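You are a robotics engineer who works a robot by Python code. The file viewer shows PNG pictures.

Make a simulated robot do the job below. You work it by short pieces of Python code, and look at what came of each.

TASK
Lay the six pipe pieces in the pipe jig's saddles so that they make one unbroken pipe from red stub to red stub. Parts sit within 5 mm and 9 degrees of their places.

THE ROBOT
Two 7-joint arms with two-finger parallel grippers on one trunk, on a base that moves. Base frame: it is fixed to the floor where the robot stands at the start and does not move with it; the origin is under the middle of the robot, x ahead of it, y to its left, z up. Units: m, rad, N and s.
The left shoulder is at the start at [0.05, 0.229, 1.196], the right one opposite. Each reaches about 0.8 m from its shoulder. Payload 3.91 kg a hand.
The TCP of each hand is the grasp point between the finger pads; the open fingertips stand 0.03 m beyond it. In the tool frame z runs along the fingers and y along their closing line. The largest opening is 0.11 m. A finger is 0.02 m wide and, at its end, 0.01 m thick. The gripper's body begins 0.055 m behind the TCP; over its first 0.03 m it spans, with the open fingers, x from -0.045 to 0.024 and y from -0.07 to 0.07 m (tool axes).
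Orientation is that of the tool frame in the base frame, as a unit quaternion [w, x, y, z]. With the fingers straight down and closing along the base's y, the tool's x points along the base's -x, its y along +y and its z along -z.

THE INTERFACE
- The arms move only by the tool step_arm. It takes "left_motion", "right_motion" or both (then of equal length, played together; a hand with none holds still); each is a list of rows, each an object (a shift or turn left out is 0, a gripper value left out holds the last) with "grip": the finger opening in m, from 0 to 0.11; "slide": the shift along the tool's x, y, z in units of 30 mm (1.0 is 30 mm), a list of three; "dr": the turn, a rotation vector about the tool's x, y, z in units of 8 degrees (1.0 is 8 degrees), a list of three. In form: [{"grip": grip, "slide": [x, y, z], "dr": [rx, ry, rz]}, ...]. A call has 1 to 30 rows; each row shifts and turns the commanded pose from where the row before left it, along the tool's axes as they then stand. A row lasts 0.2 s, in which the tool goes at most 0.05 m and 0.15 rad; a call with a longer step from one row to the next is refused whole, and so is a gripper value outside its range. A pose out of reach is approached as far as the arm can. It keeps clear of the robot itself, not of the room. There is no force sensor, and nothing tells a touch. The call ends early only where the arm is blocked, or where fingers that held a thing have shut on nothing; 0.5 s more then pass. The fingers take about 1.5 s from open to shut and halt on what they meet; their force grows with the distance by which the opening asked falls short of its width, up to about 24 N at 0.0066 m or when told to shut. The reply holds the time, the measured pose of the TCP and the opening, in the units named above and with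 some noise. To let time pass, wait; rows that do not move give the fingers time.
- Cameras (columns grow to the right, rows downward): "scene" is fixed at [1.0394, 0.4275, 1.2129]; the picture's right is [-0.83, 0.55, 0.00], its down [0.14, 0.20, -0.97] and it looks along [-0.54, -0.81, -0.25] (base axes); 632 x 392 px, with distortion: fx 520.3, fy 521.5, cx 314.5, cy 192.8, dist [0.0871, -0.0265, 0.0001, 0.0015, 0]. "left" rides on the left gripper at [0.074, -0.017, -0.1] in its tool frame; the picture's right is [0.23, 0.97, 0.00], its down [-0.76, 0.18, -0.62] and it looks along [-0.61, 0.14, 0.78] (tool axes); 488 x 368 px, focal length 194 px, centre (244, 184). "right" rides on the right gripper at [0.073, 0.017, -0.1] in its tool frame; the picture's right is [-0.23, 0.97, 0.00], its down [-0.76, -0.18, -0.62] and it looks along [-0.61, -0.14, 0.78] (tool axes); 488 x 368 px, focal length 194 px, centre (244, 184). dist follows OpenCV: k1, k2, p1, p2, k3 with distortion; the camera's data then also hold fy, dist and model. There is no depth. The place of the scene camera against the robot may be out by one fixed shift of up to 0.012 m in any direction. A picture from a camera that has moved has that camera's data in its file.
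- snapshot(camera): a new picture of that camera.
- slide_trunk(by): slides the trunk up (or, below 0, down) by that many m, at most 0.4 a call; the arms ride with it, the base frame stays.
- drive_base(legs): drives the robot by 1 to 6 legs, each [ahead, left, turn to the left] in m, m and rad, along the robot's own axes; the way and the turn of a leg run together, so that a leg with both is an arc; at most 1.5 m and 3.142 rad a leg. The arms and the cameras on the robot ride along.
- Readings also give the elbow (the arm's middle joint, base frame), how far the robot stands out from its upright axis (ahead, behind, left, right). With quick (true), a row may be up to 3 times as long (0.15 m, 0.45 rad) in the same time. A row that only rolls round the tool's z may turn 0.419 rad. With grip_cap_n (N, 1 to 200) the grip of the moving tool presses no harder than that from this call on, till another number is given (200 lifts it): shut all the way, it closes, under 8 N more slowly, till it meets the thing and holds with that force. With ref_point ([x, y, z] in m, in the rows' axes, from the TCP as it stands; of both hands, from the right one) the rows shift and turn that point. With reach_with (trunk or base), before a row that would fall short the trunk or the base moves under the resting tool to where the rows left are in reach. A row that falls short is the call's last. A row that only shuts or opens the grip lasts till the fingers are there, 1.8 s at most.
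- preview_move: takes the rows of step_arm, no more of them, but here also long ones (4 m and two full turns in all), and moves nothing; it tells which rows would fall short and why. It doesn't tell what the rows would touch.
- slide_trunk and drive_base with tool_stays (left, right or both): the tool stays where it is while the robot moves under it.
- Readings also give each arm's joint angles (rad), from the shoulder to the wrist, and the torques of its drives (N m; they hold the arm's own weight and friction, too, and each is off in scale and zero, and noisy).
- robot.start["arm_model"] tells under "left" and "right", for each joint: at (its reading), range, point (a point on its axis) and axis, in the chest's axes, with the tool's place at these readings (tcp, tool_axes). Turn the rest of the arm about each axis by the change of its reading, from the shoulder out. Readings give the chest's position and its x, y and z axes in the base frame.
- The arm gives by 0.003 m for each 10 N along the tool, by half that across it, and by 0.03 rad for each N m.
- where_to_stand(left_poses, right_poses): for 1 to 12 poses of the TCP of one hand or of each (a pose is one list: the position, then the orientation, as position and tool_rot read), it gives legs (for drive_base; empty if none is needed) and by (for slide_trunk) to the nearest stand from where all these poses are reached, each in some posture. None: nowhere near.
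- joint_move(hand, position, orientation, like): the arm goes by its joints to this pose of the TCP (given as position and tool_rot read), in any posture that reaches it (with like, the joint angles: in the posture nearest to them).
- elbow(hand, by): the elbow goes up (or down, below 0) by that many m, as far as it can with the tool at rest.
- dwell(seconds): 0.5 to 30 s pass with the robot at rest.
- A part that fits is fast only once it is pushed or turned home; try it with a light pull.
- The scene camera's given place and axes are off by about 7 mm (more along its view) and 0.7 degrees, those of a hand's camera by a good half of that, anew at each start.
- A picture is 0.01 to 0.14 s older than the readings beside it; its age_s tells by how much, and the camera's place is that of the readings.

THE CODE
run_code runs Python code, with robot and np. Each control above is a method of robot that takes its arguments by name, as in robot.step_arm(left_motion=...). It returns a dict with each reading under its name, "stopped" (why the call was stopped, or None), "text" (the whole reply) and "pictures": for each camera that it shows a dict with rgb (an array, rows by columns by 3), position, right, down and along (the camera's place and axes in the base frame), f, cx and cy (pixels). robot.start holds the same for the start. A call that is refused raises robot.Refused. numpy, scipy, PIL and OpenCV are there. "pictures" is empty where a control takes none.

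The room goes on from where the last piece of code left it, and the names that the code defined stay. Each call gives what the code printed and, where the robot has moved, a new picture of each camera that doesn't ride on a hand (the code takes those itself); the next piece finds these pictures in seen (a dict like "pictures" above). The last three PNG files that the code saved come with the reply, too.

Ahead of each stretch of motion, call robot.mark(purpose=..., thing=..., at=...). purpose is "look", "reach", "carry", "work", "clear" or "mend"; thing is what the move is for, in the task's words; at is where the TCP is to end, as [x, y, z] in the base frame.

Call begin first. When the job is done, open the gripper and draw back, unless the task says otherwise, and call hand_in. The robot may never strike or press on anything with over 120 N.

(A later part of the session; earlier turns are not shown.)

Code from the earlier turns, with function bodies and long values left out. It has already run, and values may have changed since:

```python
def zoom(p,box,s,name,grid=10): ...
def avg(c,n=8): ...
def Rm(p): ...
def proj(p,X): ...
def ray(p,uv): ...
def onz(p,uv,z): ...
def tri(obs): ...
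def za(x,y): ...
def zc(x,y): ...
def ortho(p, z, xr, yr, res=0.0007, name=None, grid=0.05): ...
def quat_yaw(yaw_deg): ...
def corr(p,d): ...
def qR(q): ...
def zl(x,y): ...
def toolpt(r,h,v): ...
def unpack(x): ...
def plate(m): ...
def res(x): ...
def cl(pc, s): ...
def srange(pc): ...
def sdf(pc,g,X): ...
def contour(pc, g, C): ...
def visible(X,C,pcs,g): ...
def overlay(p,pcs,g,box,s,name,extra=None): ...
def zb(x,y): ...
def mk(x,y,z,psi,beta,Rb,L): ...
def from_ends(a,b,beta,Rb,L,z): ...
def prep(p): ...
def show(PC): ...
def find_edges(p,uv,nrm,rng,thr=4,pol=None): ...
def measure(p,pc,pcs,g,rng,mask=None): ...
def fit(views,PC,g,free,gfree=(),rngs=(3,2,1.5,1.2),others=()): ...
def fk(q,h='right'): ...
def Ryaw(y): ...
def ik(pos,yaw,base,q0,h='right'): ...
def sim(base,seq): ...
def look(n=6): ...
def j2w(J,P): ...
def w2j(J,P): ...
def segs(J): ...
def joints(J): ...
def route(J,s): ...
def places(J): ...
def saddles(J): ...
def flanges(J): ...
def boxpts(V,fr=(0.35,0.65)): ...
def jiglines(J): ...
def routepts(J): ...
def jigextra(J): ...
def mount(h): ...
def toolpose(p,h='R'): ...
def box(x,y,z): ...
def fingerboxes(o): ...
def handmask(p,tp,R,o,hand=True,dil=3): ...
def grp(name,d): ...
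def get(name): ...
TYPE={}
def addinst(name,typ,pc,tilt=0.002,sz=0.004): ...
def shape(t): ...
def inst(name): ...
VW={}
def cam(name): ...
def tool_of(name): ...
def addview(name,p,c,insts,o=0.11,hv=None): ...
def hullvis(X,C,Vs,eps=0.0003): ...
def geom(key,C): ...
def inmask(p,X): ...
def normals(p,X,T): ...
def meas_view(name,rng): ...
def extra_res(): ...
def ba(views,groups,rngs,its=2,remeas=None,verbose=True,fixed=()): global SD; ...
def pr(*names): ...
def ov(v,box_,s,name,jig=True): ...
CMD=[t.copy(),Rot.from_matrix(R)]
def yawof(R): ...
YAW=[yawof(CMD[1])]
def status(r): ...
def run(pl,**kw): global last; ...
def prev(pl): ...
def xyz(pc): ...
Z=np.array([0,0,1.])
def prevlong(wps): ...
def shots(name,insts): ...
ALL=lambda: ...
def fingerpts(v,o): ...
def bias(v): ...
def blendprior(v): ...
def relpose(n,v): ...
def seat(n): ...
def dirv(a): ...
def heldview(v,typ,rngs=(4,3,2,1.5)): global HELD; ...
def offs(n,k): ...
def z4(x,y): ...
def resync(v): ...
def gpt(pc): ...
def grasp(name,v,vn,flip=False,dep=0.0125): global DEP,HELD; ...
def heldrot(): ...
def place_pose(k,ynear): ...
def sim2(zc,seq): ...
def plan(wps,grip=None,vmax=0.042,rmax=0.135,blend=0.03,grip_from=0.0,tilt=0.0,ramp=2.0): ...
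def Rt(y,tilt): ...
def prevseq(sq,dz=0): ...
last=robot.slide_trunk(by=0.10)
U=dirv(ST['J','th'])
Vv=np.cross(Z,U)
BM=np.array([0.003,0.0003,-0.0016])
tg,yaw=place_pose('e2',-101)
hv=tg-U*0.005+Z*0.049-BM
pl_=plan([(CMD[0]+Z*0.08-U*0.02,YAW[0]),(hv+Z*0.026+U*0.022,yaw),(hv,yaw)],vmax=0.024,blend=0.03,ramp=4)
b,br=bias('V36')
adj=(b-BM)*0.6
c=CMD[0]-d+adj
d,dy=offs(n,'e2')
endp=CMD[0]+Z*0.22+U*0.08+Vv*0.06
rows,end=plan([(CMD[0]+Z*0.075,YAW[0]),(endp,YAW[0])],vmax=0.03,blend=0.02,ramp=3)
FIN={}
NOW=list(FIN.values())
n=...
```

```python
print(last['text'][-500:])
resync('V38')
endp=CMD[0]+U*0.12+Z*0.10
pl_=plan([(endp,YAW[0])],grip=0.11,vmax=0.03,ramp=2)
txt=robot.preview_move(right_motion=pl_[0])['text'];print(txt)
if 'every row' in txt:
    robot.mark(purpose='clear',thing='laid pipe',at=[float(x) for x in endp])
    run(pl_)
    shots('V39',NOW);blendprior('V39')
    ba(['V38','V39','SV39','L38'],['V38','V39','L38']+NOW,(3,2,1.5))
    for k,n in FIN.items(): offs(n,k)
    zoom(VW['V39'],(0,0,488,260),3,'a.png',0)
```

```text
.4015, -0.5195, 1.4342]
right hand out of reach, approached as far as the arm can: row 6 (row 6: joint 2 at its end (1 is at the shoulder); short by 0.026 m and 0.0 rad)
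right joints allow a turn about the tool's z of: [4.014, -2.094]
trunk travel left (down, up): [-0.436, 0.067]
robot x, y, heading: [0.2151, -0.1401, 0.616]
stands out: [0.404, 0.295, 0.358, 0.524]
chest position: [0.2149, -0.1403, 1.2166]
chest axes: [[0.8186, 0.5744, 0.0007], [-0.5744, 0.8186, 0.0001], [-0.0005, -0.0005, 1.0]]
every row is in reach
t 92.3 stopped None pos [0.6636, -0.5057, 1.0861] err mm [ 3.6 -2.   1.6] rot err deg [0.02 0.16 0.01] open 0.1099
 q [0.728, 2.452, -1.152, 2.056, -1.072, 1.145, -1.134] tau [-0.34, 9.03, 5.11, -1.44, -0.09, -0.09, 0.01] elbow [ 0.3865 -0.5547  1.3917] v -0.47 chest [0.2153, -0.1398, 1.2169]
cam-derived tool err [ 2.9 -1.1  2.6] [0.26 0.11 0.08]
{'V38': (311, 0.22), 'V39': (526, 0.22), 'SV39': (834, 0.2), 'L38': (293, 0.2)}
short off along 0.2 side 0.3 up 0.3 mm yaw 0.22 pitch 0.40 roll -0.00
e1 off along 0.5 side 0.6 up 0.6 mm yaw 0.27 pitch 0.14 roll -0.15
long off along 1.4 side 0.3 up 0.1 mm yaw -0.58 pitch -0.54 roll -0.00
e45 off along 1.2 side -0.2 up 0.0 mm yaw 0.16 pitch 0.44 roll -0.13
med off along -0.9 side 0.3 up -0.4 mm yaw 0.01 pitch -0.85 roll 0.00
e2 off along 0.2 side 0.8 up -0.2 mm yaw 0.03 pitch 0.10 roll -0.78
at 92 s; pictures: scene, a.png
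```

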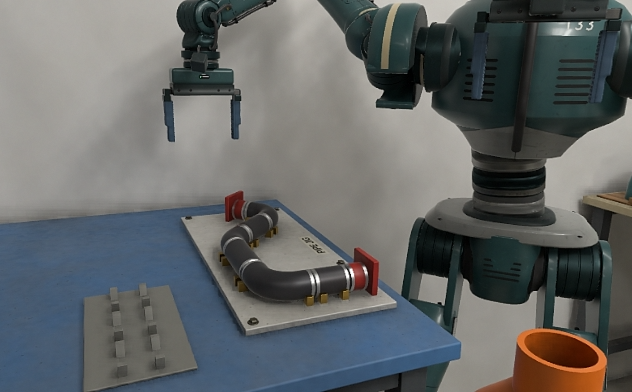

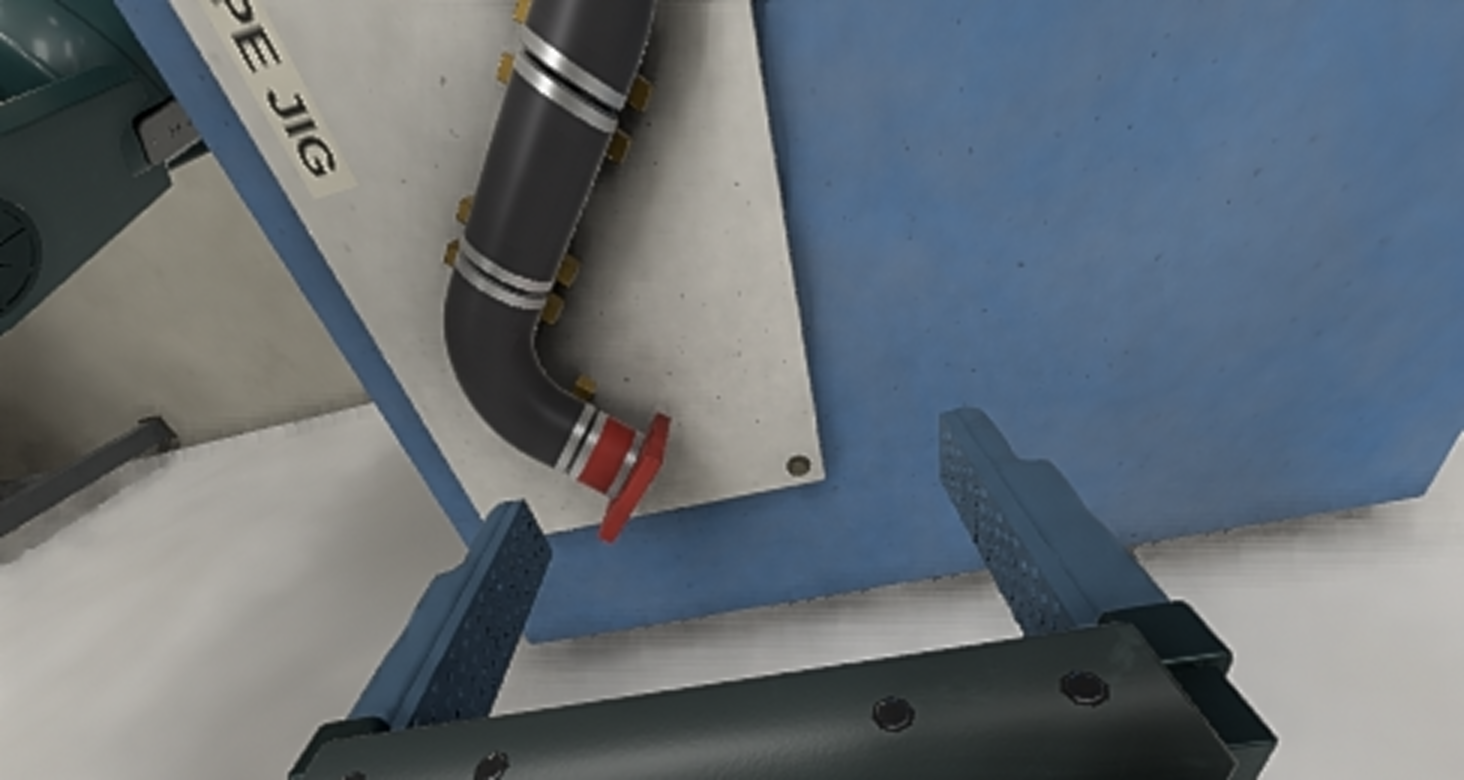

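Request:
hand_in()

```text
Handed in.
```

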